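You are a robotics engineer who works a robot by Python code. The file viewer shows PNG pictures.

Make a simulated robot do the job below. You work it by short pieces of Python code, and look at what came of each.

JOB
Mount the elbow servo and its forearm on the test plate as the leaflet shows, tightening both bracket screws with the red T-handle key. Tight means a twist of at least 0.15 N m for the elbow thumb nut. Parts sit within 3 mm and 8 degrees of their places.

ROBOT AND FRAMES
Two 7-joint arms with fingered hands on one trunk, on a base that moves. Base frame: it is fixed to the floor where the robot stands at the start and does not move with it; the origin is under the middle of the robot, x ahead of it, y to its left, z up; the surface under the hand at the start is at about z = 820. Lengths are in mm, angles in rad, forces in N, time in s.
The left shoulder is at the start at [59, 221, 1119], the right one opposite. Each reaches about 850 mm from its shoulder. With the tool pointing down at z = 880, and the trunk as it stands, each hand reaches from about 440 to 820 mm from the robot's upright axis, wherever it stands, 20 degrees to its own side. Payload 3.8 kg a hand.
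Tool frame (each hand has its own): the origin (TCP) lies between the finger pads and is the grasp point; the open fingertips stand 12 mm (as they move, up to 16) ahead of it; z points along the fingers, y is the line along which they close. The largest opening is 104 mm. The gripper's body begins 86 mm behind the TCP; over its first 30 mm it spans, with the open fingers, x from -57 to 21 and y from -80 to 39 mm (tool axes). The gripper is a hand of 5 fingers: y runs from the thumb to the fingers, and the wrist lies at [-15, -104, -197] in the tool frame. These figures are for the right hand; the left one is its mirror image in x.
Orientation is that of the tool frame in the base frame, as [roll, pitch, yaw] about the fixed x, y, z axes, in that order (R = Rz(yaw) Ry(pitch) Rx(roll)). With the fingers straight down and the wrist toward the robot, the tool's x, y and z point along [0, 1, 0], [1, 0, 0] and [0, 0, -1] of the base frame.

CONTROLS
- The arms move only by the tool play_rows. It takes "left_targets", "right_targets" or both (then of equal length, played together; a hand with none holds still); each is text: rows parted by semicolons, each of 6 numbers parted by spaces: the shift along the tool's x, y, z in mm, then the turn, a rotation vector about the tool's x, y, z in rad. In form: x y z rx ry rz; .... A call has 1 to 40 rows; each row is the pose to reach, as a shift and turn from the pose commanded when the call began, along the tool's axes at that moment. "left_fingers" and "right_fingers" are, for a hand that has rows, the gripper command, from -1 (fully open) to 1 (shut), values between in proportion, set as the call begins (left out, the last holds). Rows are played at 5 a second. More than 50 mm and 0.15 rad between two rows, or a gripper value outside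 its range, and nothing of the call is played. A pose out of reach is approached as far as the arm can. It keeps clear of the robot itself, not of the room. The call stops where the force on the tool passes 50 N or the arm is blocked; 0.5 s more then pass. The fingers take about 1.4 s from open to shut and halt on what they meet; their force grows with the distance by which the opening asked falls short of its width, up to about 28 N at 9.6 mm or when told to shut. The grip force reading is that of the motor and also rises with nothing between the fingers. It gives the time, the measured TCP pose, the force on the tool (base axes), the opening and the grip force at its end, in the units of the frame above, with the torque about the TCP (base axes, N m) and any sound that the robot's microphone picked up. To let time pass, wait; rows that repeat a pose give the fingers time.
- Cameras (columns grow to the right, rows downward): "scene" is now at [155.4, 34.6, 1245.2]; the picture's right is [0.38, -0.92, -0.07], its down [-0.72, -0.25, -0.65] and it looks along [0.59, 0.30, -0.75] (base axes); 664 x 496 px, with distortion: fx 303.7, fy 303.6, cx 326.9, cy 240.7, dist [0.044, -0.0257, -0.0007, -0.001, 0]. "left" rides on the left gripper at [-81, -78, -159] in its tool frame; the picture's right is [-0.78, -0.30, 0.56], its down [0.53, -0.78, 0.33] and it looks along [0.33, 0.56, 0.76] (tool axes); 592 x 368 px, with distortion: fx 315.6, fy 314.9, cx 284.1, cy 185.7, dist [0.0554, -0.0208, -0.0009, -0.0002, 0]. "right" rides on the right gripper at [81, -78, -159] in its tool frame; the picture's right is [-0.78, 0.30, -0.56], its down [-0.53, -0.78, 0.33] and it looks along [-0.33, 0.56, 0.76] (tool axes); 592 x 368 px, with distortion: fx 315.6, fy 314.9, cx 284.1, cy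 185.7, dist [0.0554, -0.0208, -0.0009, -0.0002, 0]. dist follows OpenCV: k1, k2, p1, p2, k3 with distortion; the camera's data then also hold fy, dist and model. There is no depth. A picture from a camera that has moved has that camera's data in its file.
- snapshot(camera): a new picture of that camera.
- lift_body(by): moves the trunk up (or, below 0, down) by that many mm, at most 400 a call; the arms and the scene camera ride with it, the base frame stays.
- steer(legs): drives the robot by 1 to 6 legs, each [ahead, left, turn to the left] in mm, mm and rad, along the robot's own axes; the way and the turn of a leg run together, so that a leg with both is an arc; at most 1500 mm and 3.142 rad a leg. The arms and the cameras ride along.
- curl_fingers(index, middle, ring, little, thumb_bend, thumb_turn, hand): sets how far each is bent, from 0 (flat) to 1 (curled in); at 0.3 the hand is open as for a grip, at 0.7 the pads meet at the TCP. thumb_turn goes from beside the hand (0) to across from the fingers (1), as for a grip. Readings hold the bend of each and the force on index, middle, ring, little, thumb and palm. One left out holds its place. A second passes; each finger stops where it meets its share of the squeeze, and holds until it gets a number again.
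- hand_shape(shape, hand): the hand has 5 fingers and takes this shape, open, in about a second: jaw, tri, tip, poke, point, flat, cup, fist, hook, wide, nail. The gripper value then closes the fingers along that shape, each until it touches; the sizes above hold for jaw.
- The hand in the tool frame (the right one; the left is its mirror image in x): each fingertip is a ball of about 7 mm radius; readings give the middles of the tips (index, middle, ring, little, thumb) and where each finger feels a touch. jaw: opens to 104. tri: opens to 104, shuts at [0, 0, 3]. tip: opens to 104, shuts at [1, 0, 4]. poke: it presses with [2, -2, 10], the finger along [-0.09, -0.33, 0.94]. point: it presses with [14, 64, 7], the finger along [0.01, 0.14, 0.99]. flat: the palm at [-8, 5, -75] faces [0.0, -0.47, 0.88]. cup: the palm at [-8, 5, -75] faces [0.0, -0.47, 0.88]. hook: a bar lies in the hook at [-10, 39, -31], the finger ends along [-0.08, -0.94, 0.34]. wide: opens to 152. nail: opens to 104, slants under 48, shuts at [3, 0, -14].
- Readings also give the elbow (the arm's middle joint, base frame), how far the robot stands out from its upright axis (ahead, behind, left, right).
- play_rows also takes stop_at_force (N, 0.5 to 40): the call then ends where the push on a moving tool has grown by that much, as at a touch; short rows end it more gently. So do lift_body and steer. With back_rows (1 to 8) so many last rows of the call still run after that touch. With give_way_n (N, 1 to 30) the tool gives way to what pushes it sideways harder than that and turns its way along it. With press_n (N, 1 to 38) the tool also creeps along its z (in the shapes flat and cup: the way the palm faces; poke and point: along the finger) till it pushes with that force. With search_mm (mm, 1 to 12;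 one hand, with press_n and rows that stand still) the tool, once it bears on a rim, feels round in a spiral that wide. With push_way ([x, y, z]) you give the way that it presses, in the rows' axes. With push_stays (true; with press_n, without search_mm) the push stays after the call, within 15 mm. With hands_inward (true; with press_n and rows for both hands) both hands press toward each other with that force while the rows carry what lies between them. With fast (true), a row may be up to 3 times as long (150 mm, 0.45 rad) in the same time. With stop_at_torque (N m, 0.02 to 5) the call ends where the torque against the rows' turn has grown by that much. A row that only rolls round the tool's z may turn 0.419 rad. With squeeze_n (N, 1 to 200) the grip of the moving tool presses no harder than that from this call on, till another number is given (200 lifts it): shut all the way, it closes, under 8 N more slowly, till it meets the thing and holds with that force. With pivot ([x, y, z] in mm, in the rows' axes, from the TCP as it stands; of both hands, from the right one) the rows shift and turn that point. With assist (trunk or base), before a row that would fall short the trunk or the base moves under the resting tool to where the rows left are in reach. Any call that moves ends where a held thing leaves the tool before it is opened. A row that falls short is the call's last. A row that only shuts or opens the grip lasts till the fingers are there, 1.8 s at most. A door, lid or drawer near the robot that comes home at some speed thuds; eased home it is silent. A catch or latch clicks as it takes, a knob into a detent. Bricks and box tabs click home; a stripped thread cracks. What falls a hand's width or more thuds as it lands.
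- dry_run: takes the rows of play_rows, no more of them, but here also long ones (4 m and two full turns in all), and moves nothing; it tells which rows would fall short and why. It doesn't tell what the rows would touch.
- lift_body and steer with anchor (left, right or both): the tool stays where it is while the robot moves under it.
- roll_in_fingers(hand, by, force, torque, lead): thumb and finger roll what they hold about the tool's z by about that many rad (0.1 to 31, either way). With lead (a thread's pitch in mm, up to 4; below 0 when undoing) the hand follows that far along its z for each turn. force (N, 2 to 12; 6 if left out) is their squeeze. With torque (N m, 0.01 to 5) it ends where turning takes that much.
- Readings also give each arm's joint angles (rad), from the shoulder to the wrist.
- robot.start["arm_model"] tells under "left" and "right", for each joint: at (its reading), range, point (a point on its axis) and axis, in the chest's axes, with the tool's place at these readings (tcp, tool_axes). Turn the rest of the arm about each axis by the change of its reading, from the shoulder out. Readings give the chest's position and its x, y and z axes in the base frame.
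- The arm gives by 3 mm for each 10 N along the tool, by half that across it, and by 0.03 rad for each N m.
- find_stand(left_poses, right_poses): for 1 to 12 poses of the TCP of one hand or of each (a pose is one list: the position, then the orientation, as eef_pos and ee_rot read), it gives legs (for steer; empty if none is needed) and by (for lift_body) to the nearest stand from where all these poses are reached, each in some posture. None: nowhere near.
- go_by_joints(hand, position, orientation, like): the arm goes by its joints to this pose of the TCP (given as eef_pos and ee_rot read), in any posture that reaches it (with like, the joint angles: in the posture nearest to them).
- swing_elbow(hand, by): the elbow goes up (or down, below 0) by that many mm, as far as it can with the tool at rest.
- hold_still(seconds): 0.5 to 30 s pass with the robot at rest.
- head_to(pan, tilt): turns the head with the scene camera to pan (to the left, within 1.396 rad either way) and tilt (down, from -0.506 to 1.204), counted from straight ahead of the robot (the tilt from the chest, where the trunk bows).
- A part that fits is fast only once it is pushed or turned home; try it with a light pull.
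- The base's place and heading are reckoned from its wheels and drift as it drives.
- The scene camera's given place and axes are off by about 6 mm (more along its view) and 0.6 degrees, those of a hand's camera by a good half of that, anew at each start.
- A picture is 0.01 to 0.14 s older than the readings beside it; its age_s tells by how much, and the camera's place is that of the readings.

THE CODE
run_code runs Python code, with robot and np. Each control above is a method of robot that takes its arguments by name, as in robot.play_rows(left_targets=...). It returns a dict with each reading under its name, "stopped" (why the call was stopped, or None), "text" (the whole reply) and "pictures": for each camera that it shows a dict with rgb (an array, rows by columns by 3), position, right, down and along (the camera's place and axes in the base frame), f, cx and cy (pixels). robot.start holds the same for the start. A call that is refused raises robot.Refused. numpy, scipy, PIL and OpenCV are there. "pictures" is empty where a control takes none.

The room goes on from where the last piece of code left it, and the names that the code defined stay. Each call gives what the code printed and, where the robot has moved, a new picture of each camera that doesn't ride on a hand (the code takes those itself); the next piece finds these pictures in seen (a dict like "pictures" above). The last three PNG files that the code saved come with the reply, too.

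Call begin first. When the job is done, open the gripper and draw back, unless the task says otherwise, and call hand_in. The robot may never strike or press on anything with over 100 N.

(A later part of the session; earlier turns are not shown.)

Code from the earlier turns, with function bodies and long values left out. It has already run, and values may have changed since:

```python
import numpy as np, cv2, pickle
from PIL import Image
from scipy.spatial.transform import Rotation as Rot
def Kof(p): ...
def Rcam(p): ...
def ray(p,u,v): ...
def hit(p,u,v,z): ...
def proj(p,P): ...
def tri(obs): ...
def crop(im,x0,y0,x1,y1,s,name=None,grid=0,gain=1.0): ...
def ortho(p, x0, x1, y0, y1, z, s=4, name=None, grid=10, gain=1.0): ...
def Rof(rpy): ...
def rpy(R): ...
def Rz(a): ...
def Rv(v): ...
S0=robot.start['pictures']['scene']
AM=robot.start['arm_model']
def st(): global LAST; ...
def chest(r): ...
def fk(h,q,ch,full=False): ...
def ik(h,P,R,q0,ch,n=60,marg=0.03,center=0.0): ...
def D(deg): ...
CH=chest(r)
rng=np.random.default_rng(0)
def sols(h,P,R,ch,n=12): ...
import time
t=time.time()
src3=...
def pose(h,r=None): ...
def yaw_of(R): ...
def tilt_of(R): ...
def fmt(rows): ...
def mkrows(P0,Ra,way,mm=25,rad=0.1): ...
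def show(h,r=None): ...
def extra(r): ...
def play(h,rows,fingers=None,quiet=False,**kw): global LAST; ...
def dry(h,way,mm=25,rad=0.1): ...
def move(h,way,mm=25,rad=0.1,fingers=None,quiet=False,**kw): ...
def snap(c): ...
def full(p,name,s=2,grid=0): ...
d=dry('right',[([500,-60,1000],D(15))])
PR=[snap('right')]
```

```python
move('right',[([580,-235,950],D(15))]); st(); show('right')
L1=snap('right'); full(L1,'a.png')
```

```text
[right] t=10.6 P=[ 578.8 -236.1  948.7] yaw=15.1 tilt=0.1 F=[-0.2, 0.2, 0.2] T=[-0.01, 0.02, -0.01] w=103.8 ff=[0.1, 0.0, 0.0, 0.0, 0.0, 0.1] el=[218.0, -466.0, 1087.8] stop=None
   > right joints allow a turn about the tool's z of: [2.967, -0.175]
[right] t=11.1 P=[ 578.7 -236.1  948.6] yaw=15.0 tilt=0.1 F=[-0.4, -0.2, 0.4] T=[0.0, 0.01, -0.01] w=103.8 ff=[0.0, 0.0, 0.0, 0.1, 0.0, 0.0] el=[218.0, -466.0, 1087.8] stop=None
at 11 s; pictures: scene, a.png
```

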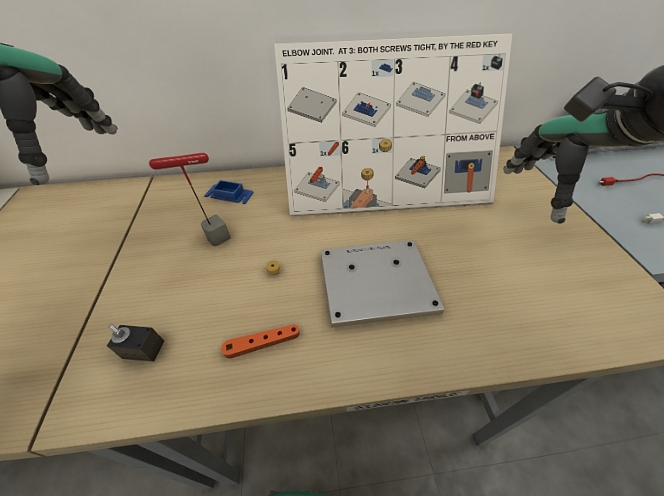

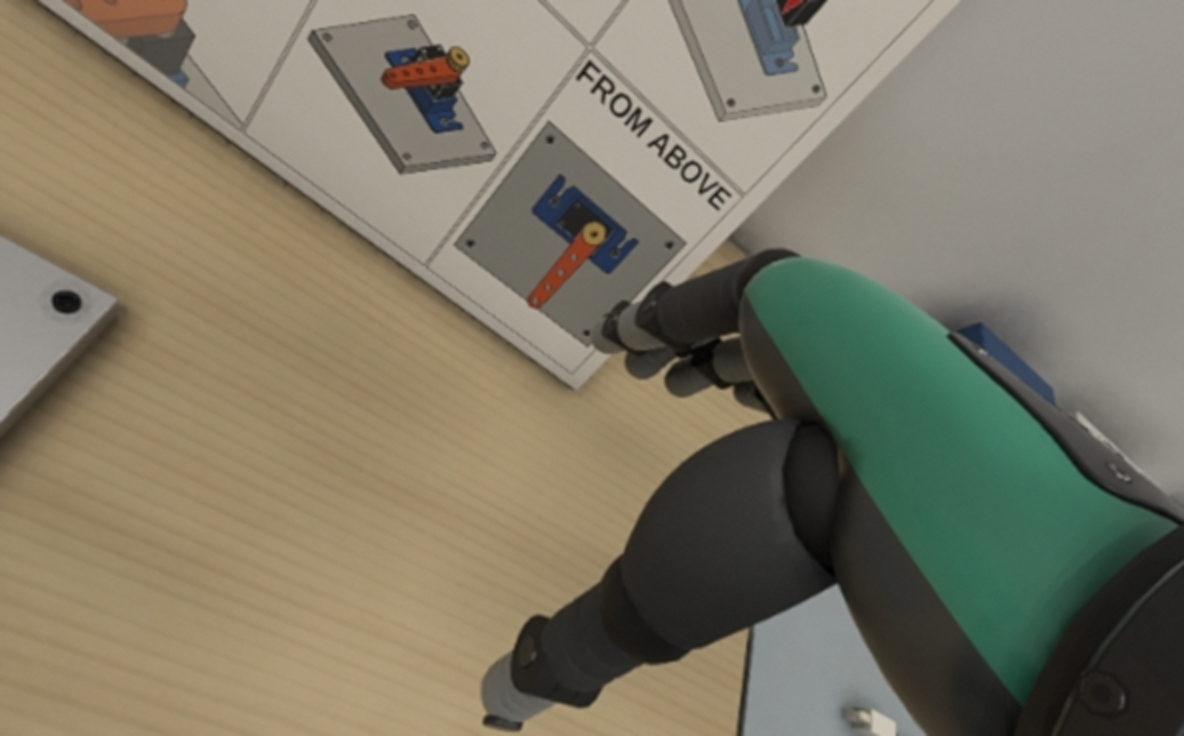

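```python
srcp=np.float32([[550,139],[669,244],[586,333],[470,243]])/2-0.25
dst=np.float32([[200,200],[200+154*5,200],[200+154*5,200+129*5],[200,200+129*5]])
H=cv2.getPerspectiveTransform(srcp,dst)
Image.fromarray(cv2.warpPerspective(L1['rgb'],H,(1170,1050),flags=cv2.INTER_CUBIC)).save('a.png')
crop(L1,140,0,260,100,9,'b.png')
crop(PR[1],430,20,592,140,7,'c.png')
```

```text
at 11 s; pictures: a.png, b.png, c.png
```

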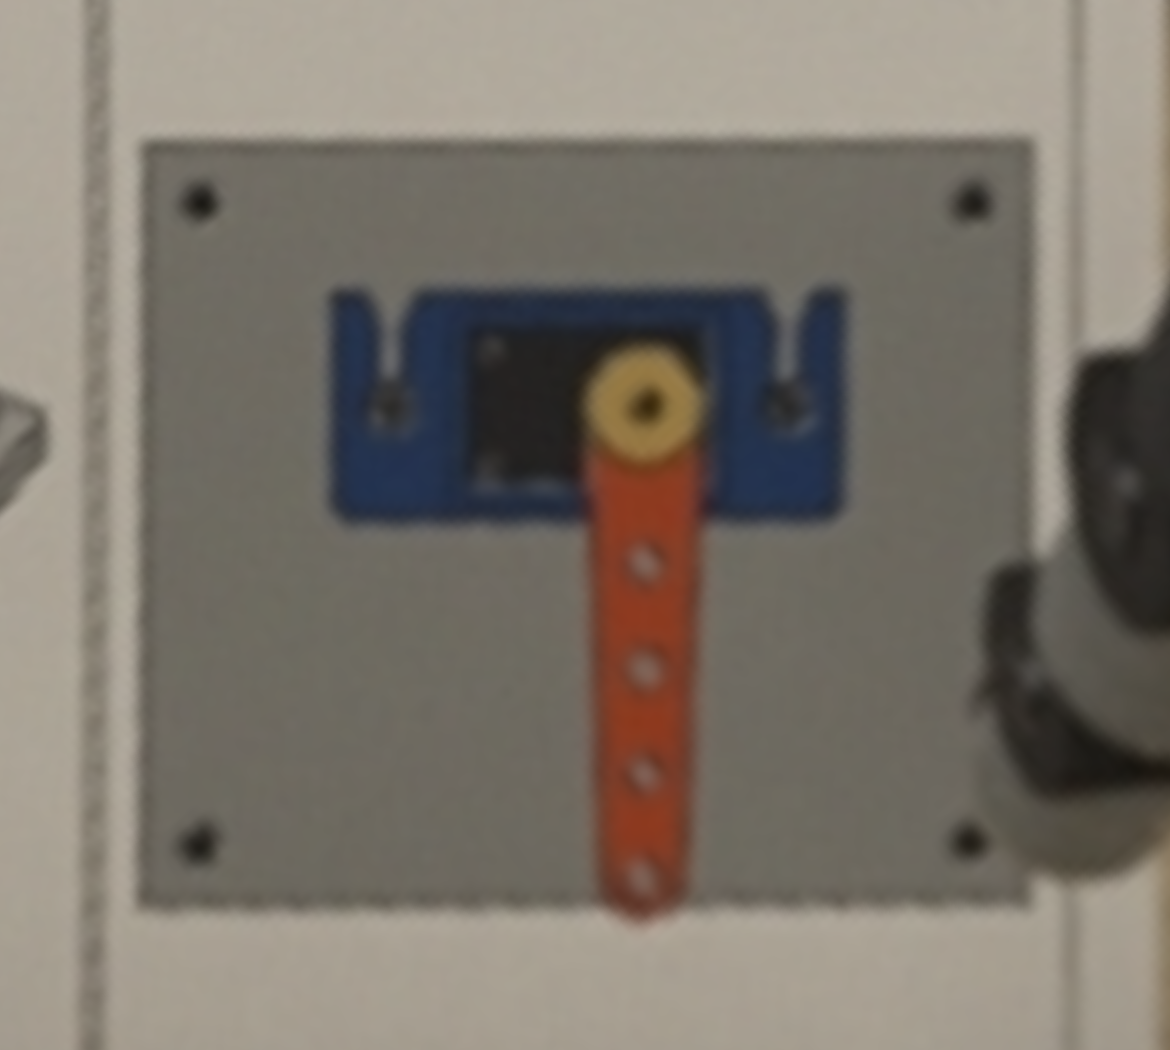

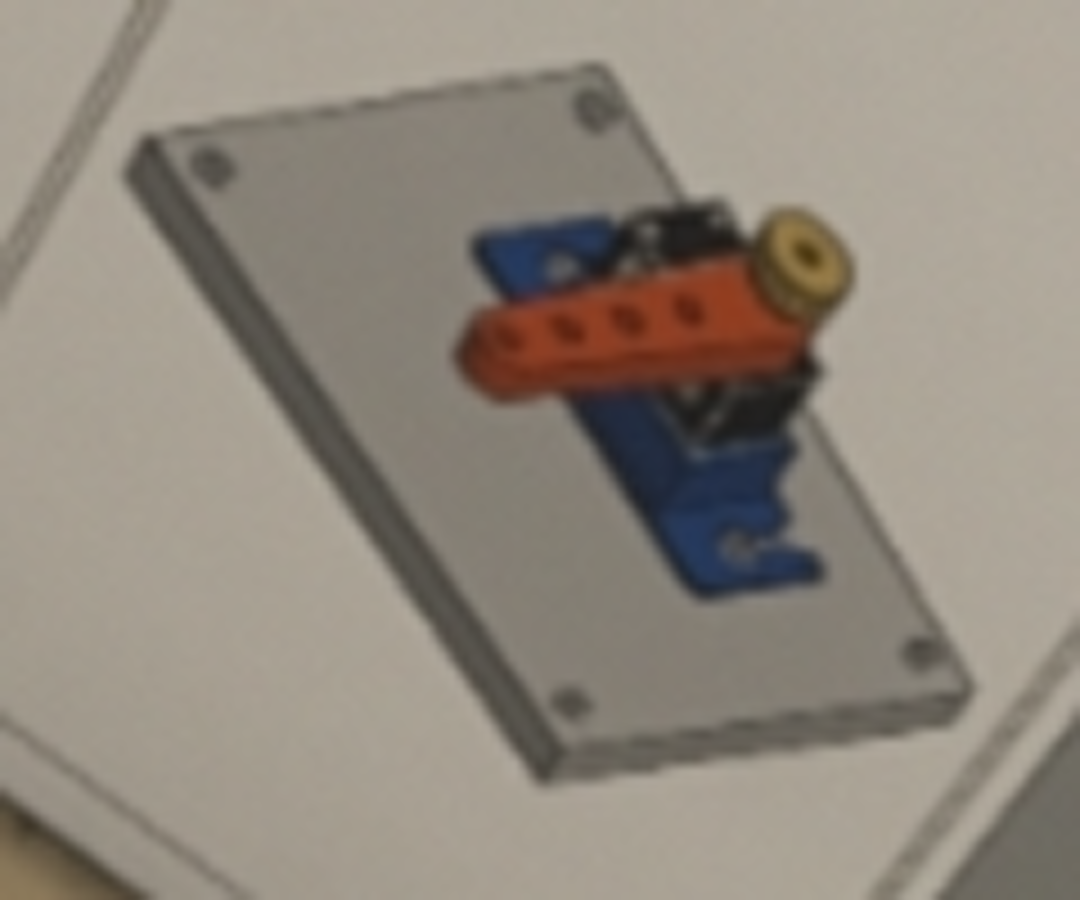

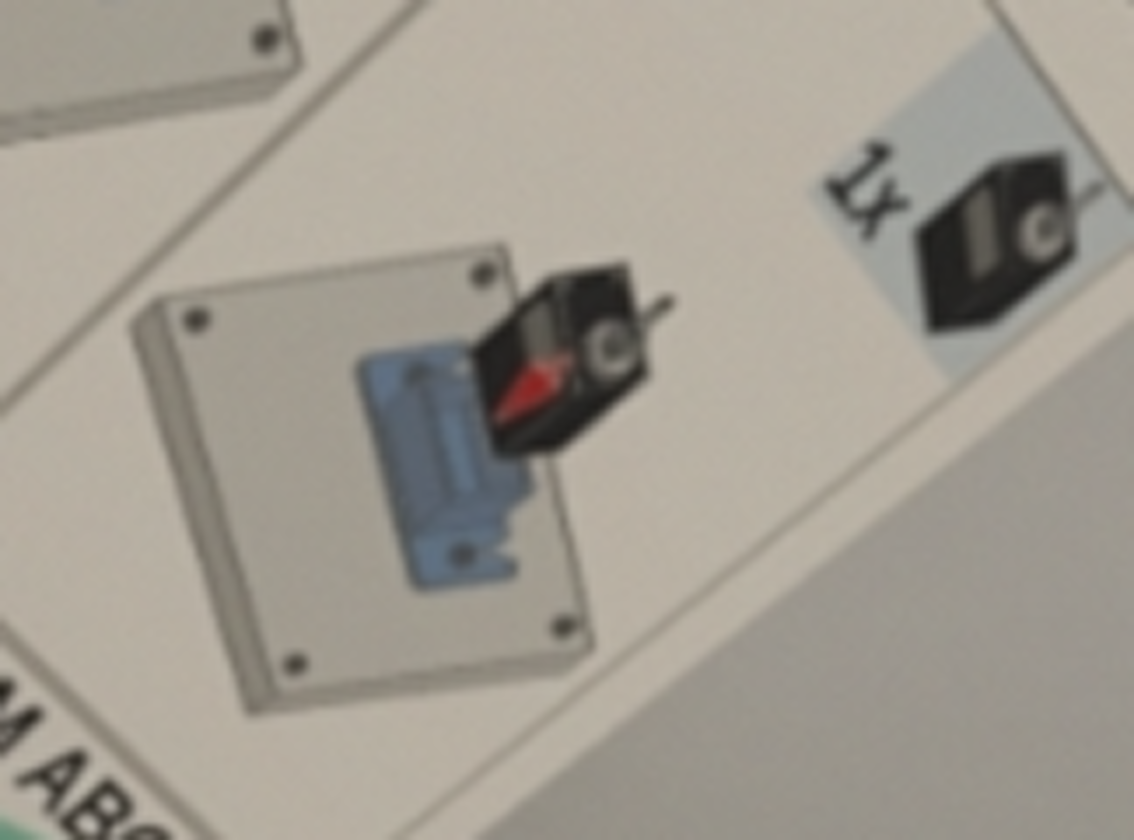

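```python
def Dt(yaw,tx=0,ty=0): return D(yaw)@Rv(np.radians([tx,ty,0]))
CR=[]
views=[([470,-90,950],Dt(15)),([440,-50,900],Dt(15)),([490,-60,890],Dt(45)),([500,-80,950],Dt(75)),([520,-50,900],Dt(100)),([470,-70,990],Dt(45)),([440,-40,930],Dt(-10,0,0)),([460,-50,930],Dt(30,15,10))]
for P,R in views:
    d=dry('right',[(P,R)])
    if 'every row is in reach' not in d: print(P,d['text']); continue
    move('right',[(P,R)],quiet=True); st(); show('right'); CR.append(snap('right'))
ims=[c['rgb'] for c in CR]
while len(ims)%2: ims.append(np.zeros_like(ims[0]))
Image.fromarray(np.vstack([np.hstack(ims[i:i+2]) for i in range(0,len(ims),2)])).save('a.png')
```

```text
[right] t=13.6 P=[470.8 -90.9 950.5] yaw=14.9 tilt=0.4 F=[-0.4, 0.7, 0.9] T=[0.01, -0.03, -0.01] w=103.8 ff=[0.0, 0.0, 0.1, 0.1, 0.0, 0.0] el=[260.6, -431.6, 1080.2] stop=None
[right] t=15.2 P=[439.2 -49.7 900. ] yaw=14.9 tilt=0.2 F=[-0.3, -0.1, 1.0] T=[-0.03, -0.01, -0.01] w=103.8 ff=[0.1, 0.0, 0.0, 0.0, 0.1, 0.0] el=[275.1, -411.0, 1054.2] stop=None
[right] t=17.4 P=[490.6 -59.2 891.7] yaw=44.9 tilt=0.1 F=[-0.4, -0.9, -0.2] T=[0.0, 0.0, -0.02] w=103.8 ff=[0.1, 0.0, 0.1, 0.0, 0.0, 0.0] el=[259.4, -424.5, 1059.0] stop=None
[500, -80, 950] right hand would fall short: row 3, 4, 5, 6 (row 3: joint 7 at its end (1 is at the shoulder); short by 9.0 mm and 0.087 rad; another posture of the arm reaches the last pose; with assist the robot looks for a place from which the rows are in reach)
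right fingertips at the last pose, as now bent (base frame): [[509.0, -23.0, 946.0], [526.0, -26.0, 945.0], [542.0, -31.0, 949.0], [556.0, -37.0, 968.0], [485.0, -138.0, 948.0]]
[520, -50, 900] right hand would fall short: row 3, 4, 5, 6, 7, 8, 9, 10 (row 3: joint 7 at its end (1 is at the shoulder); short by 3.0 mm and 0.087 rad; another posture of the arm reaches the last pose; with assist the robot looks for a place from which the rows are in reach)
right fingertips at the last pose, as now bent (base frame): [[504.0, 5.0, 896.0], [520.0, 9.0, 895.0], [537.0, 12.0, 899.0], [552.0, 13.0, 918.0], [530.0, -109.0, 898.0]]
[right] t=19.3 P=[470.1 -69.6 988.7] yaw=44.9 tilt=0.1 F=[0.9, -0.3, -0.7] T=[-0.02, -0.02, 0.01] w=103.8 ff=[0.1, 0.1, 0.1, 0.0, 0.0, 0.1] el=[260.0, -436.1, 1102.5] stop=None
[right] t=22.2 P=[440.1 -41.2 931. ] yaw=-9.5 tilt=0.1 F=[0.5, -0.2, -0.4] T=[0.02, -0.02, 0.01] w=103.8 ff=[0.0, 0.0, 0.1, 0.0, 0.0, 0.0] el=[313.9, -364.8, 1087.7] stop=None
[right] t=24.6 P=[459.9 -49.4 930.1] yaw=31.1 tilt=17.9 F=[0.0, 0.0, -0.4] T=[-0.01, 0.0, -0.05] w=103.8 ff=[0.1, 0.0, 0.1, 0.1, 0.0, 0.1] el=[286.7, -404.0, 1080.4] stop=None
at 25 s; pictures: scene, a.png
```

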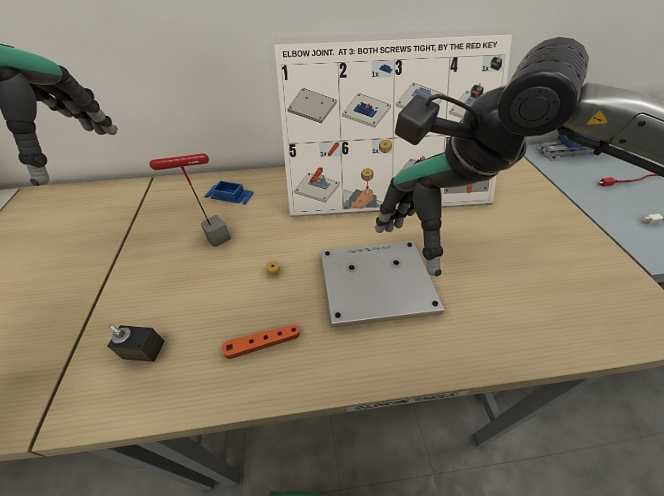

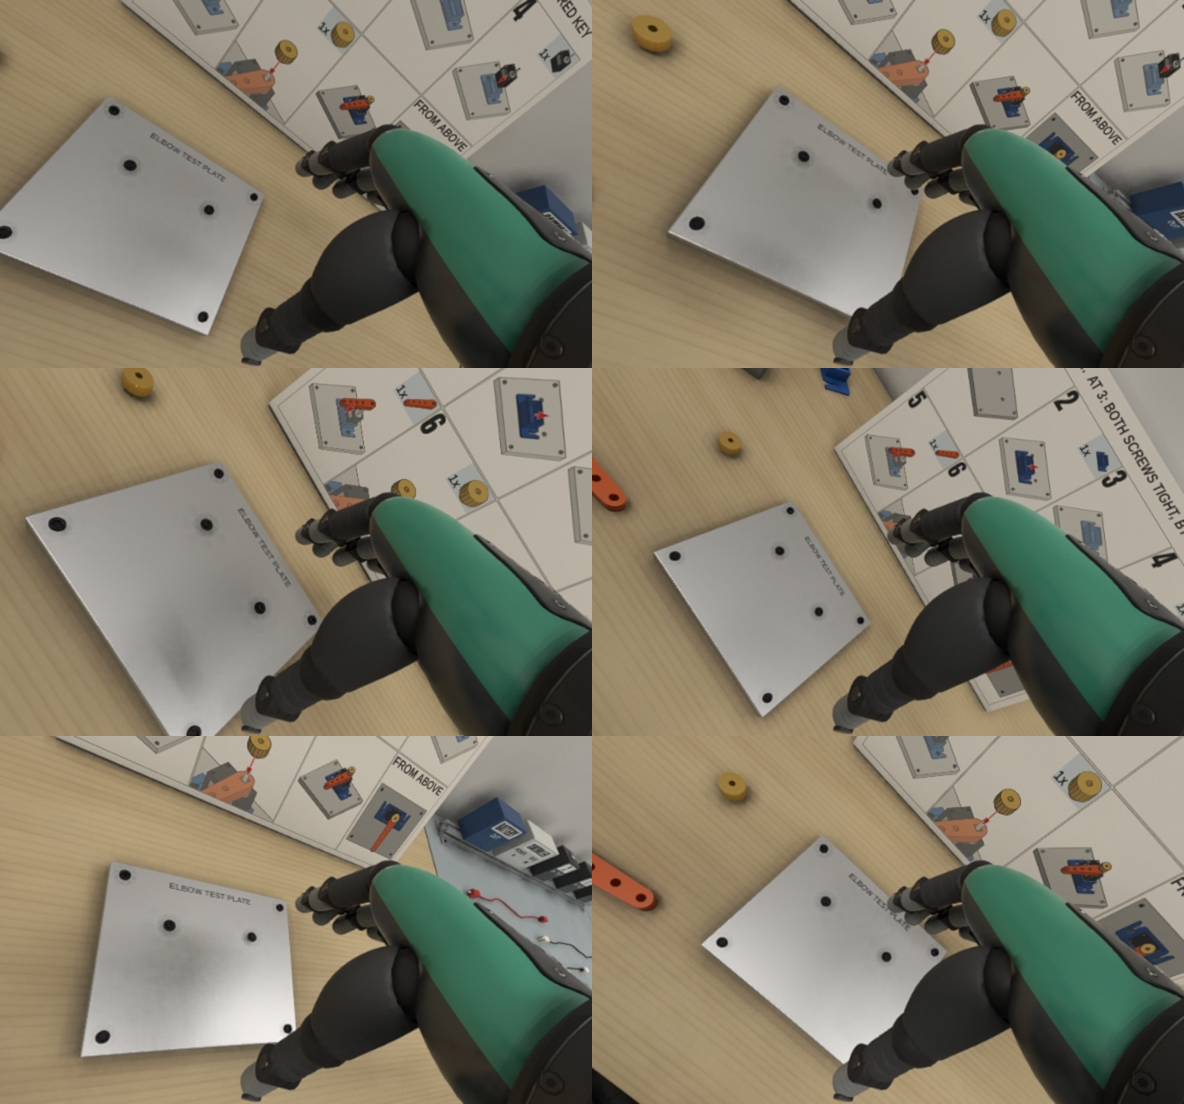

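```python
src4=r'''
from scipy.optimize import least_squares
from scipy import ndimage as ndi
def blob(p,uv,rad=16,maxarea=330):
    g=p['rgb'].astype(float).mean(2);u,v=uv
    x0=int(u-rad);y0=int(v-rad)
    if x0<0 or y0<0 or x0+2*rad>=g.shape[1] or y0+2*rad>=g.shape[0]: return None
    w=g[y0:y0+2*rad+1,x0:x0+2*rad+1];bg=np.median(w)
    if bg<80: return None
    m=w<(bg*0.8+w.min())/2
    lab,n=ndi.label(m);best=None
    for i in range(1,n+1):
        k=lab==i
        if k.sum()<10 or k.sum()>maxarea or k[0].any() or k[-1].any() or k[:,0].any() or k[:,-1].any(): continue
        k2=ndi.binary_dilation(k,iterations=2); ring=ndi.binary_dilation(k2,iterations=1)&~k2
        b=np.median(w[ring]); dk=np.percentile(w[k],40)
        a=np.clip((b-w)/(b-dk),0,1)*k2; a[a<0.15]=0
        c=ndi.center_of_mass(a); d=np.hypot(c[0]-rad,c[1]-rad)
        if best is None or d<best[0]: best=(d,np.array([x0+c[1],y0+c[0]]),a.sum())
    return None if best is None else best[1]
CAL={'left':np.zeros(6),'right':np.zeros(6),'scene':np.zeros(6)}
def corr(p,x=None):
    x=CAL[p['cam']] if x is None else x
    q=dict(p);Rc=Rcam(p);q['position']=np.array(p['position'])+Rc@x[:3];Rn=Rc@Rv(x[3:]/100)
    q['right'],q['down'],q['along']=Rn.T; q['raw']=p; return q
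def csnap(c): return corr(snap(c))
'''
open('h4.py','w').write(src4); exec(src4)
names=['FL','FR','NL','NR','S1','S2']
X0=np.array([hit(S0,u,v,z) for u,v,z in [(400,242,832),(493,246,832),(403.5,305.5,832),(514.5,314,832),(424,260,836),(474.5,263,836)]]);print(X0)
def getobs(pics,X):
    obs=[]
    for i,p in enumerate(pics):
        for j,x in enumerate(X):
            uv=proj(corr(p),x)[0]; b=blob(p,uv)
            if b is not None: obs.append((i,j,b))
    return obs
obs=getobs(CR,X0); print(len(obs))
def res(z,pics,obs):
    X=z[6:].reshape(-1,3)
    return np.r_[np.concatenate([proj(corr(pics[i],z[:6]),X[j])[0]-b for i,j,b in obs]),z[:3]/3*0.3,z[3:6]/0.6*0.3]
s=least_squares(res,np.r_[np.zeros(6),X0.ravel()],args=(CR,obs),loss='soft_l1',f_scale=0.5)
print(s.x[:6]);print(s.x[6:].reshape(-1,3))
for (i,j,b),e in zip(obs,s.fun.reshape(-1,2)): print(i,names[j],b,e)
```

```text
[[ 516.023   73.358  832.   ]
 [ 557.314  -73.244  832.   ]
 [ 395.944   39.455  832.   ]
 [ 436.759 -107.568  832.   ]
 [ 487.092   27.359  836.   ]
 [ 507.385  -47.809  836.   ]]
23
[-2.181 -2.784 -0.581 -0.698 -1.539 -0.508]
[[ 511.838   69.048  832.776]
 [ 552.857  -73.743  833.473]
 [ 394.36    34.776  836.136]
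 [ 434.277 -106.918  839.262]
 [ 484.788   23.592  835.595]
 [ 505.969  -49.65   835.789]]
0 FL [113.617 110.025] [-0.058  0.121]
0 FR [253.494 196.673] [-0.037 -0.221]
0 NR [202.519 316.459] [ 0.051 -0.032]
0 S2 [208.493 209.622] [-0.014 -0.316]
1 FR [322.223 191.034] [-0.669 -0.531]
1 S2 [284.357 203.108] [-1.099 -0.003]
2 FL [218.275 105.133] [0.279 0.028]
2 FR [311.531 251.685] [-0.169  0.003]
2 S1 [206.136 156.4  ] [0.207 0.012]
2 S2 [259.237 239.502] [ 0.089 -0.068]
3 FL [197.816 142.332] [-0.2    0.052]
3 FR [268.096 252.064] [-0.109  0.102]
3 NL [ 82.473 187.626] [0.145 0.16 ]
3 NR [174.983 329.445] [-0.067  0.002]
3 S1 [187.217 182.539] [-0.145  0.157]
3 S2 [226.312 243.309] [-0.047  0.098]
4 FR [279.35 171.28] [0.618 0.139]
4 S2 [251.049 200.64 ] [0.476 0.278]
5 FL [231.364 112.258] [-0.05  -0.156]
5 FR [342.293 215.765] [0.385 0.219]
5 NL [129.7   205.922] [-0.184 -0.082]
5 S1 [233.428 165.161] [-0.147 -0.11 ]
5 S2 [293.85  220.353] [0.222 0.008]
at 25 s; pictures: none, as the robot has not moved
```

```python
CAL['right']=s.x[:6].copy(); X1=s.x[6:].reshape(-1,3)
obs=getobs(CR,X1); obs=[o for o in obs if not (o[0]==1 and o[1]==1)]; print(len(obs))
def unpack(z):
    X=z[6:18].reshape(6,2); return np.c_[X,[z[18]]*4+[z[19]]*2]
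def res2(z,pics,obs,sp=0.5,sr=0.15):
    X=unpack(z);E=z[20:].reshape(-1,6)
    return np.r_[np.concatenate([(proj(corr(pics[i],z[:6]+E[i]),X[j])[0]-b)/0.12 for i,j,b in obs]),z[:3]/3,z[3:6]/0.6,(E[:,:3]/sp).ravel(),(E[:,3:]/sr).ravel()]
s=least_squares(res2,np.r_[CAL['right'],X1[:,:2].ravel(),833,836,np.zeros(6*len(CR))],args=(CR,obs))
print(s.x[:6]);print(unpack(s.x));print(s.x[20:].reshape(-1,6)); print(np.abs(s.fun[:2*len(obs)]).mean()*.12)
print(np.sqrt(np.diag(np.linalg.inv(s.jac.T@s.jac)))[:20])
for c in CR: 
    print(c['tR'].T@(c['position']-c['tP']), (c['tR'].T@c['along']))
crop(CR[2],180,130,290,260,8,'a.png',gain=2.0)
crop(CR[1],170,130,310,225,8,'b.png',gain=2.0)
```

```text
31
[-5.426  0.117 -1.143  0.076 -0.045  0.078]
[[ 511.874   67.131  835.769]
 [ 552.272  -74.634  835.769]
 [ 395.112   34.075  835.769]
 [ 435.182 -107.818  835.769]
 [ 484.957   22.282  837.528]
 [ 505.609  -50.476  837.528]]
[[-0.166 -0.041  0.216 -0.007 -0.02   0.088]
 [-0.338 -0.211 -0.241  0.06  -0.056  0.039]
 [ 0.46  -0.212  0.427  0.034  0.11   0.086]
 [-0.417  0.539 -0.169 -0.071 -0.15  -0.166]
 [ 0.371 -0.051  0.037  0.009  0.104 -0.024]
 [-0.061 -0.021 -0.301 -0.019  0.008 -0.017]]
0.027005050168239203
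[1.143 1.115 1.691 0.294 0.227 0.384 0.886 0.921 0.975 0.906 0.903 0.853 0.881 0.938 0.767 0.772 0.797 0.783 2.052 2.048]
[  80.615  -78.139 -158.75 ] [-0.335  0.557  0.76 ]
[  79.158  -78.045 -159.345] [-0.334  0.554  0.763]
[  80.249  -79.057 -157.667] [-0.334  0.556  0.761]
[  80.11   -78.207 -158.866] [-0.335  0.556  0.761]
[  80.845  -78.377 -158.808] [-0.333  0.556  0.761]
[  80.056  -78.19  -158.193] [-0.335  0.556  0.761]
at 25 s; pictures: a.png, b.png
```

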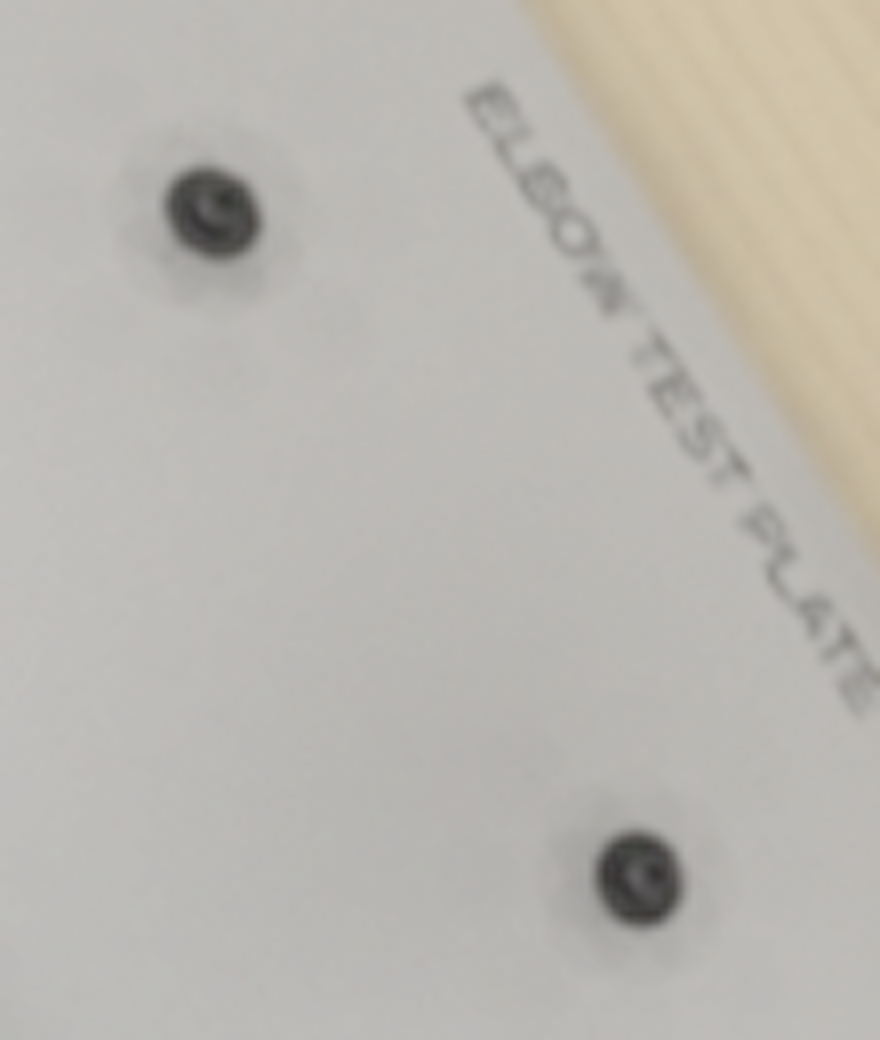

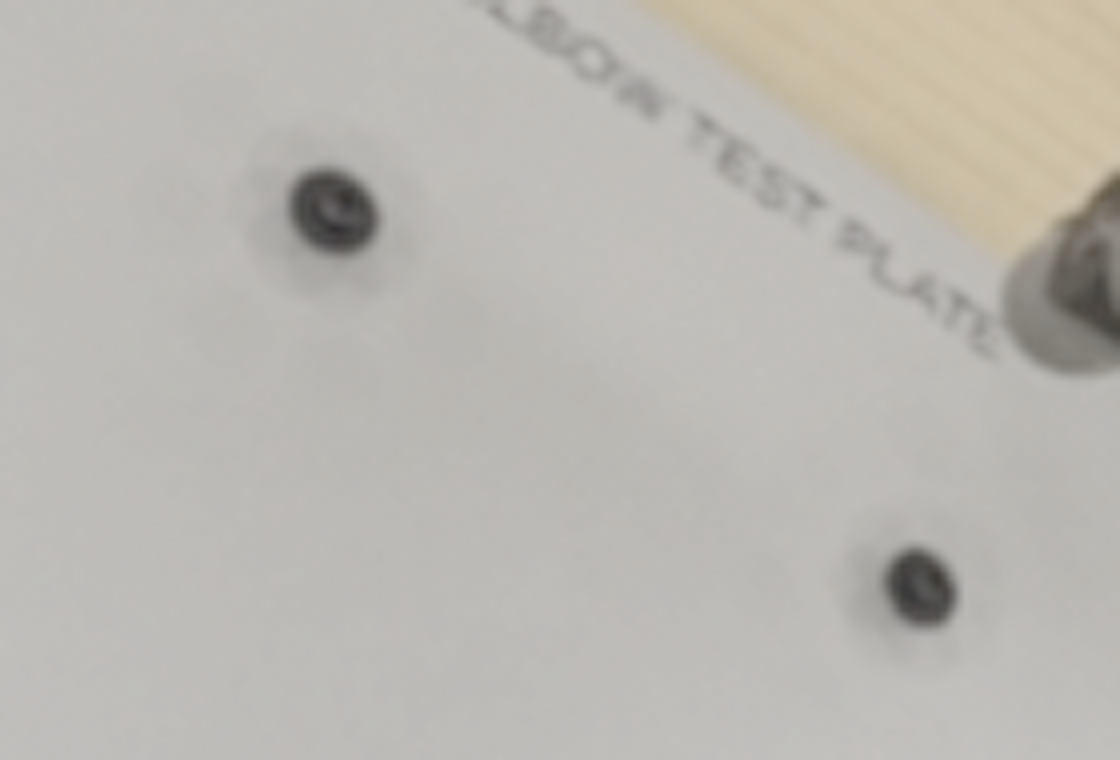

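```python
CAL['right']=s.x[:6].copy(); XP=unpack(s.x)
move('right',[([480,-200,980],D(15))])
st(); CH=chest(LAST); print(CH, LAST['right_joint angles'])
def trace(h,P,q0,y0,ch,step=10):
    out={}
    for sg in(1,-1):
        q=q0.copy()
        for k in range(0,30):
            y=y0+sg*k*step
            q2,e,el=ik(h,np.array(P,float),D(y),q,ch,n=30,center=0.1)
            if e>2 or np.abs(q2-q).max()>1.2: break
            q=q2;out[y]=(q,el)
    return dict(sorted(out.items()))
for h,P,y0 in [('left',[665,320,845],-10)]:
    o=sols(h,P,D(y0),CH,25)
    for q,el in o: print(q,el)
```

```text
[right] t=26.5 P=[ 479.1 -203.7  979.5] yaw=15.0 tilt=0.2 F=[0.7, 0.8, -0.9] T=[-0.02, 0.01, 0.0] w=103.8 ff=[0.0, 0.0, 0.1, 0.0, 0.0, 0.0] el=[176.6, -489.3, 1106.6] stop=None
   > right joints allow a turn about the tool's z of: [5.585, -0.349]
(array([  20.3,    0.1, 1126.4]), array([[ 0.985,  0.   ,  0.171],
       [ 0.   ,  1.   ,  0.   ],
       [-0.171,  0.   ,  0.985]])) [1.532, 1.253, -1.157, 2.224, -1.908, 1.286, -2.421]
[ 2.138 -0.184  2.475  1.311  1.664  0.702  1.696] [ 336.245  185.468 1210.37 ]
[ 2.166 -0.147  2.535  1.311 -1.532 -0.661 -1.451] [ 334.892  194.88  1217.436]
[ 0.978  0.702 -0.524  1.312  0.859 -1.181  0.04 ] [244.919 398.48  977.52 ]
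[ 1.283  0.905 -1.098  1.313 -1.985  0.959 -2.942] [ 245.526  434.547 1042.839]
[ 0.945 -0.028  0.436  1.312  0.013 -1.466 -0.569] [282.682 225.416 929.42 ]
[-0.988  2.385  0.635  1.311  1.933 -0.429  0.218] [ 274.507  408.849 1187.676]
[ 2.122  0.785 -2.442  1.311  1.865 -0.459  0.243] [ 272.106  413.975 1180.439]
[ 2.094  0.807 -2.387  1.312  1.813 -0.484  0.258] [ 270.035  418.018 1174.372]
[ 2.048  0.837 -2.302  1.311  1.743 -0.523  0.275] [ 267.307  423.241 1164.918]
[-1.072  2.317  0.802  1.312  1.773 -0.507  0.269] [ 268.425  421.133 1169.023]
[ 2.043  0.84  -2.293  1.311 -1.406  0.527 -2.864] [ 267.019  423.748 1163.962]
[ 2.148 -0.171  2.497  1.311 -1.497 -0.687 -1.449] [ 335.791  188.801 1212.969]
[ 0.869  0.412 -0.098  1.312 -2.608  1.357  2.963] [254.558 335.461 932.834]
[-0.982  2.391  0.621  1.312  1.947 -0.422  0.214] [ 275.002  407.754 1189.11 ]
[ 0.936  0.637 -0.41   1.312  0.784 -1.229 -0.008] [246.277 385.313 964.124]
[ 1.197  0.872 -0.956  1.312 -2.049  1.01  -2.972] [ 244.645  429.179 1027.535]
[ 1.441  0.94  -1.346  1.312  1.262 -0.874  0.239] [ 248.03   439.928 1068.245]
[ 1.196  0.871 -0.954  1.312 -2.05   1.011 -2.972] [ 244.603  429.104 1027.282]
[-1.122  2.287  0.893  1.312 -1.439  0.546 -2.857] [ 265.569  426.209 1159.191]
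[ 0.869  0.413 -0.099  1.312  0.535 -1.356 -0.178] [254.472 335.773 932.935]
at 27 s; pictures: scene
```

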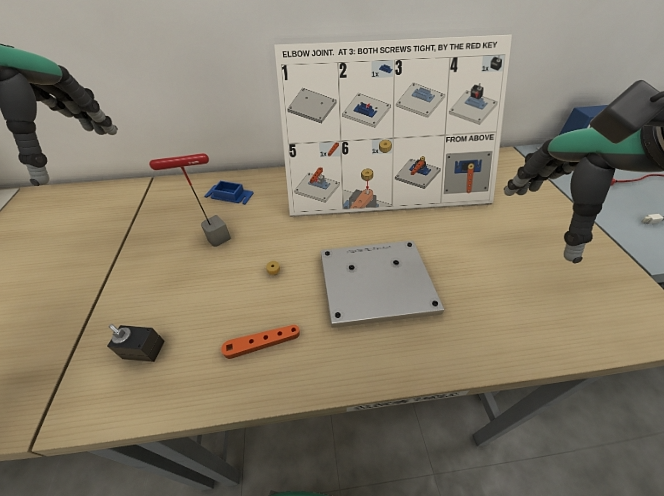

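```python
move('left',[([460,376,1070],D(-15))])
LAST=robot.swing_elbow(hand='left',by=170); show('left'); extra(LAST); print(LAST['left_joint angles'])
st(); KL=[snap('left')]; full(KL[0],'a.png')
```

```text
[left] t=27.9 P=[ 460.7  376.6 1069. ] yaw=-14.9 tilt=0.2 F=[-0.3, 0.0, 1.1] T=[0.0, 0.0, -0.01] w=103.7 ff=[0.0, 0.1, 0.0, 0.0, 0.0, 0.0] el=[174.5, 467.1, 1001.7] stop=None
   > left joints allow a turn about the tool's z of: [1.396, -1.047]
[left] t=31.3 P=[ 463.   377.1 1074.4] yaw=-14.9 tilt=0.3 F=[1.3, -0.2, 3.5] T=[0.03, 0.08, -0.04] w=103.7 ff=[0.1, 0.0, 0.0, 0.0, 0.1, 0.1] el=[75.5, 512.4, 1132.8] stop=None
   > left hand out of reach, approached as far as the arm can: row 1
[-0.031, 1.522, 0.637, 1.984, 1.611, -1.351, 0.154]
at 32 s; pictures: scene, a.png
```

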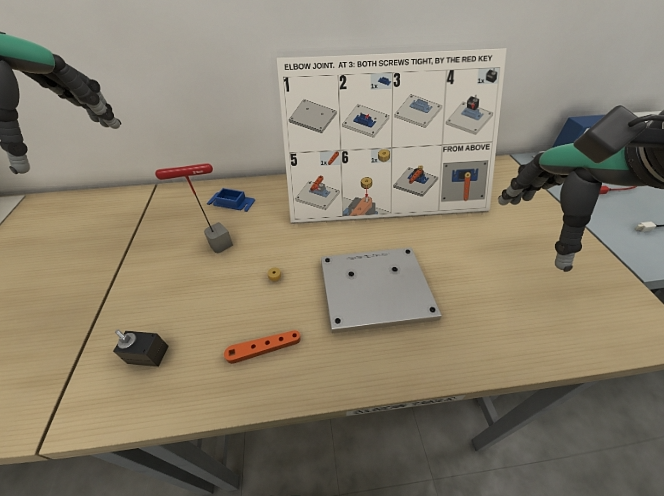

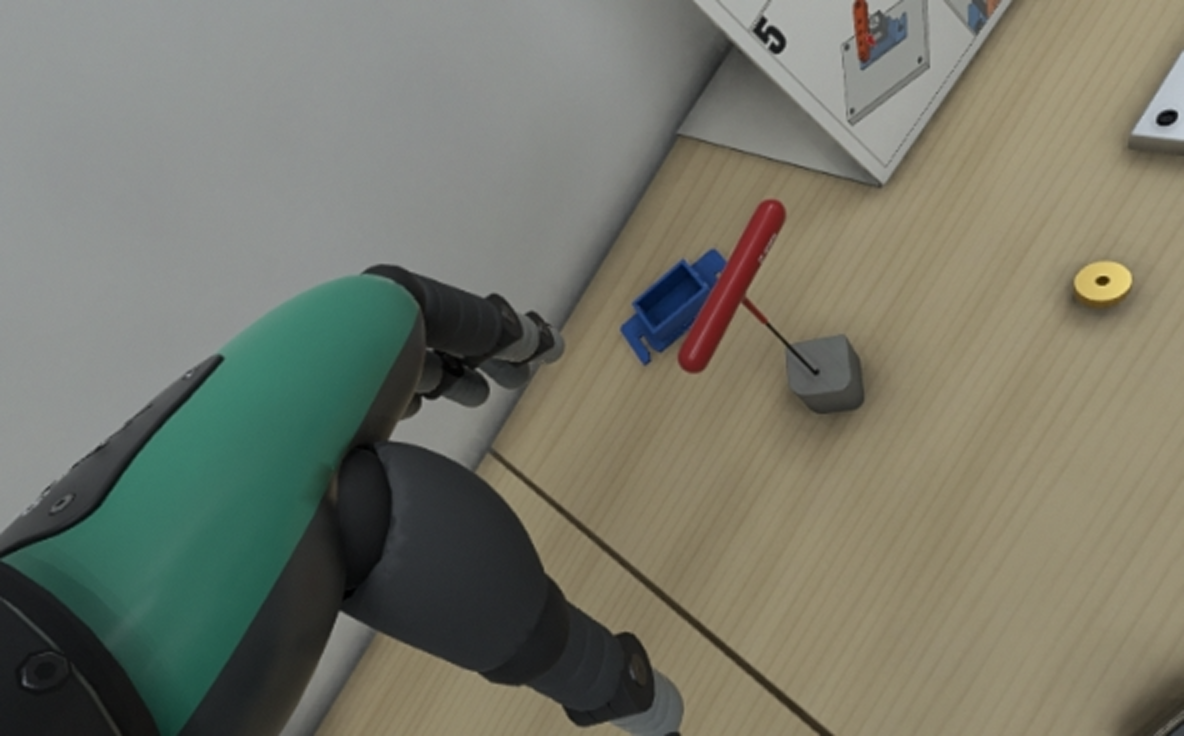

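```python
st(); CH=chest(LAST); print(CH[0],LAST['trunk travel left (down, up)'])
q0=np.array(LAST['left_joint angles'])
for P,y in [([520,400,1100],-20),([480,300,1100],-30),([560,400,1130],-20)]:
    q1,e,el=ik('left',np.array(P,float),D(y),[1.9,0.6,-1.1,1.8,1.2,-1.5,0.5],CH); print(P,q1,e,el)
    for t in np.linspace(0,1,6):
        p,T,pts,_=fk('left',q0+(q1-q0)*t,CH,True); print('  ',p,round(tilt_of(T)),pts[3],pts[5])
```

```text
[  16.    -1.4 1137.5] [-211.0, 245.0]
[520, 400, 1100] [ 1.592  1.352 -0.929  1.637  1.618 -1.435 -0.064] 0.01866187863173554 [ 143.332  499.491 1137.309]
   [ 460.629  374.723 1068.789] 0 [  79.111  512.129 1129.379] [ 363.125  416.313 1265.798]
   [ 469.222  389.411 1069.285] 2 [  85.025  511.364 1119.883] [ 371.235  436.819 1264.734]
   [ 480.53   396.13  1070.506] 3 [  96.795  509.614 1113.839] [ 383.248  449.465 1264.777]
   [ 493.93   397.394 1074.907] 4 [ 112.484  506.925 1113.874] [ 398.238  454.397 1268.925]
   [ 507.792  397.126 1084.358] 3 [ 129.148  503.462 1121.605] [ 413.831  453.423 1279.426]
   [ 519.985  400.    1099.995] 0 [ 143.332  499.491 1137.309] [ 426.887  449.759 1297.242]
[480, 300, 1100] [ 1.582  1.353 -0.91   1.913  1.687 -1.423  0.057] 0.0008029355599007413 [ 142.65   499.711 1136.995]
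   [ 460.629  374.723 1068.789] 0 [  79.111  512.129 1129.379] [ 363.125  416.313 1265.798]
   [ 462.24   368.027 1069.205] 2 [  84.941  511.378 1120.022] [ 366.166  419.381 1264.606]
   [ 466.471  353.968 1071.859] 4 [  96.54   509.663 1114.051] [ 372.983  414.762 1265.801]
   [ 471.844  335.329 1077.895] 4 [ 112.022  507.027 1114.039] [ 381.954  402.838 1271.316]
   [ 476.735  315.918 1087.456] 3 [ 128.518  503.625 1121.587] [ 390.713  385.343 1281.954]
   [ 480.  300. 1100.] 0 [ 142.65   499.711 1136.995] [ 396.957  365.169 1297.247]
[560, 400, 1130] [ 1.715  1.164 -0.955  1.412  1.539 -1.523 -0.115] 0.009275655604287739 [ 192.957  478.301 1146.694]
   [ 460.629  374.723 1068.789] 0 [  79.111  512.129 1129.379] [ 363.125  416.313 1265.798]
   [ 473.822  404.006 1069.14 ] 4 [  87.056  510.566 1109.7  ] [ 373.28   454.306 1262.558]
   [ 492.849  414.483 1068.974] 7 [ 108.218  506.185 1096.731] [ 392.724  475.044 1259.649]
   [ 516.779  411.073 1075.883] 7 [ 137.923  499.069 1096.846] [ 419.703  478.019 1265.998]
   [ 541.068  402.705 1095.28 ] 5 [ 168.914  489.579 1113.563] [ 447.38   467.142 1287.945]
   [ 559.995  400.    1129.998] 0 [ 192.957  478.301 1146.694] [ 466.896  449.758 1327.244]
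at 32 s; pictures: scene
```

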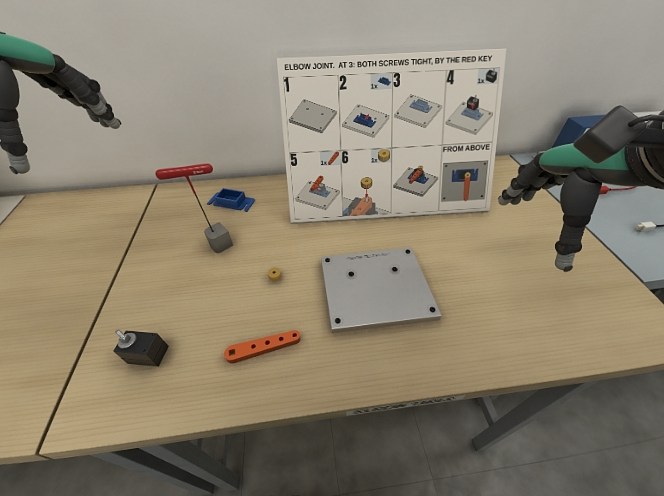

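```python
def gj(h,P,R,like):
    global LAST
    LAST=robot.go_by_joints(hand=h,position=[float(v) for v in P],orientation=[float(v) for v in rpy(R)],like=[float(v) for v in like]); show(h); extra(LAST); print(LAST[h+'_joint angles'])
gj('left',[560,400,1130],D(-20),[1.715,1.164,-0.955,1.412,1.539,-1.523,-0.115])
st(); KL.append(snap('left'))
def sheet(pics,name,cols=2,s=1):
    ims=[c['rgb'] if isinstance(c,dict) else c for c in pics]
    H=max(i.shape[0] for i in ims);W=max(i.shape[1] for i in ims)
    ims=[np.pad(i,((0,H-i.shape[0]),(0,W-i.shape[1]),(0,0))) for i in ims]
    while len(ims)%cols: ims.append(np.zeros_like(ims[0]))
    im=np.vstack([np.hstack(ims[i:i+cols]) for i in range(0,len(ims),cols)])
    if s!=1: im=cv2.resize(im,None,fx=s,fy=s,interpolation=cv2.INTER_CUBIC)
    Image.fromarray(im).save(name)
def safe(h,way,**kw):
    d=dry(h,way,kw.get('mm',25),kw.get('rad',0.1))
    if 'every row is in reach' not in d: print('SKIP',way[-1][0],d['text'].split('\n')[0]); return False
    move(h,way,**kw); return True
for P,R in [([560,360,1060],D(-60)),([500,330,1060],D(-30)),([480,200,1060],D(-20))]:
    if safe('left',[(P,R)],quiet=True): st(); show('left'); print(LAST['left_joint angles']); KL.append(snap('left'))
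sheet(KL,'a.png')
```

```text
[left] t=35.7 P=[ 559.9  401.1 1130.6] yaw=-19.9 tilt=0.3 F=[0.9, -0.2, 0.5] T=[-0.04, 0.02, -0.03] w=103.7 ff=[0.1, 0.0, 0.1, 0.1, 0.0, 0.1] el=[196.4, 477.0, 1141.3] stop=None
[1.632, 1.14, -0.843, 1.415, 1.496, -1.553, -0.112]
[left] t=38.7 P=[ 561.7  359.  1058.7] yaw=-60.1 tilt=0.4 F=[-0.9, 0.7, 0.0] T=[0.0, 0.02, -0.04] w=103.7 ff=[0.1, 0.0, 0.1, 0.0, 0.1, 0.0] el=[225.9, 461.1, 1118.1] stop=None
[1.501, 1.03, -0.834, 1.255, 1.768, -1.614, -0.81]
[left] t=40.8 P=[ 497.3  329.4 1060.1] yaw=-30.0 tilt=0.1 F=[-0.1, 0.0, 0.3] T=[-0.01, 0.01, 0.0] w=103.7 ff=[0.0, 0.1, 0.0, 0.1, 0.1, 0.0] el=[133.7, 504.3, 1128.5] stop=None
[1.429, 1.388, -0.869, 1.861, 1.672, -1.328, -0.054]
[left] t=43.0 P=[ 482.9  201.1 1059.1] yaw=-20.1 tilt=0.1 F=[0.3, -0.4, 0.1] T=[0.0, -0.03, 0.01] w=103.7 ff=[0.1, 0.0, 0.0, 0.0, 0.0, 0.0] el=[194.3, 478.7, 1121.6] stop=None
[1.527, 1.155, -0.946, 2.112, 1.377, -1.447, 0.559]
at 43 s; pictures: scene, a.png
```

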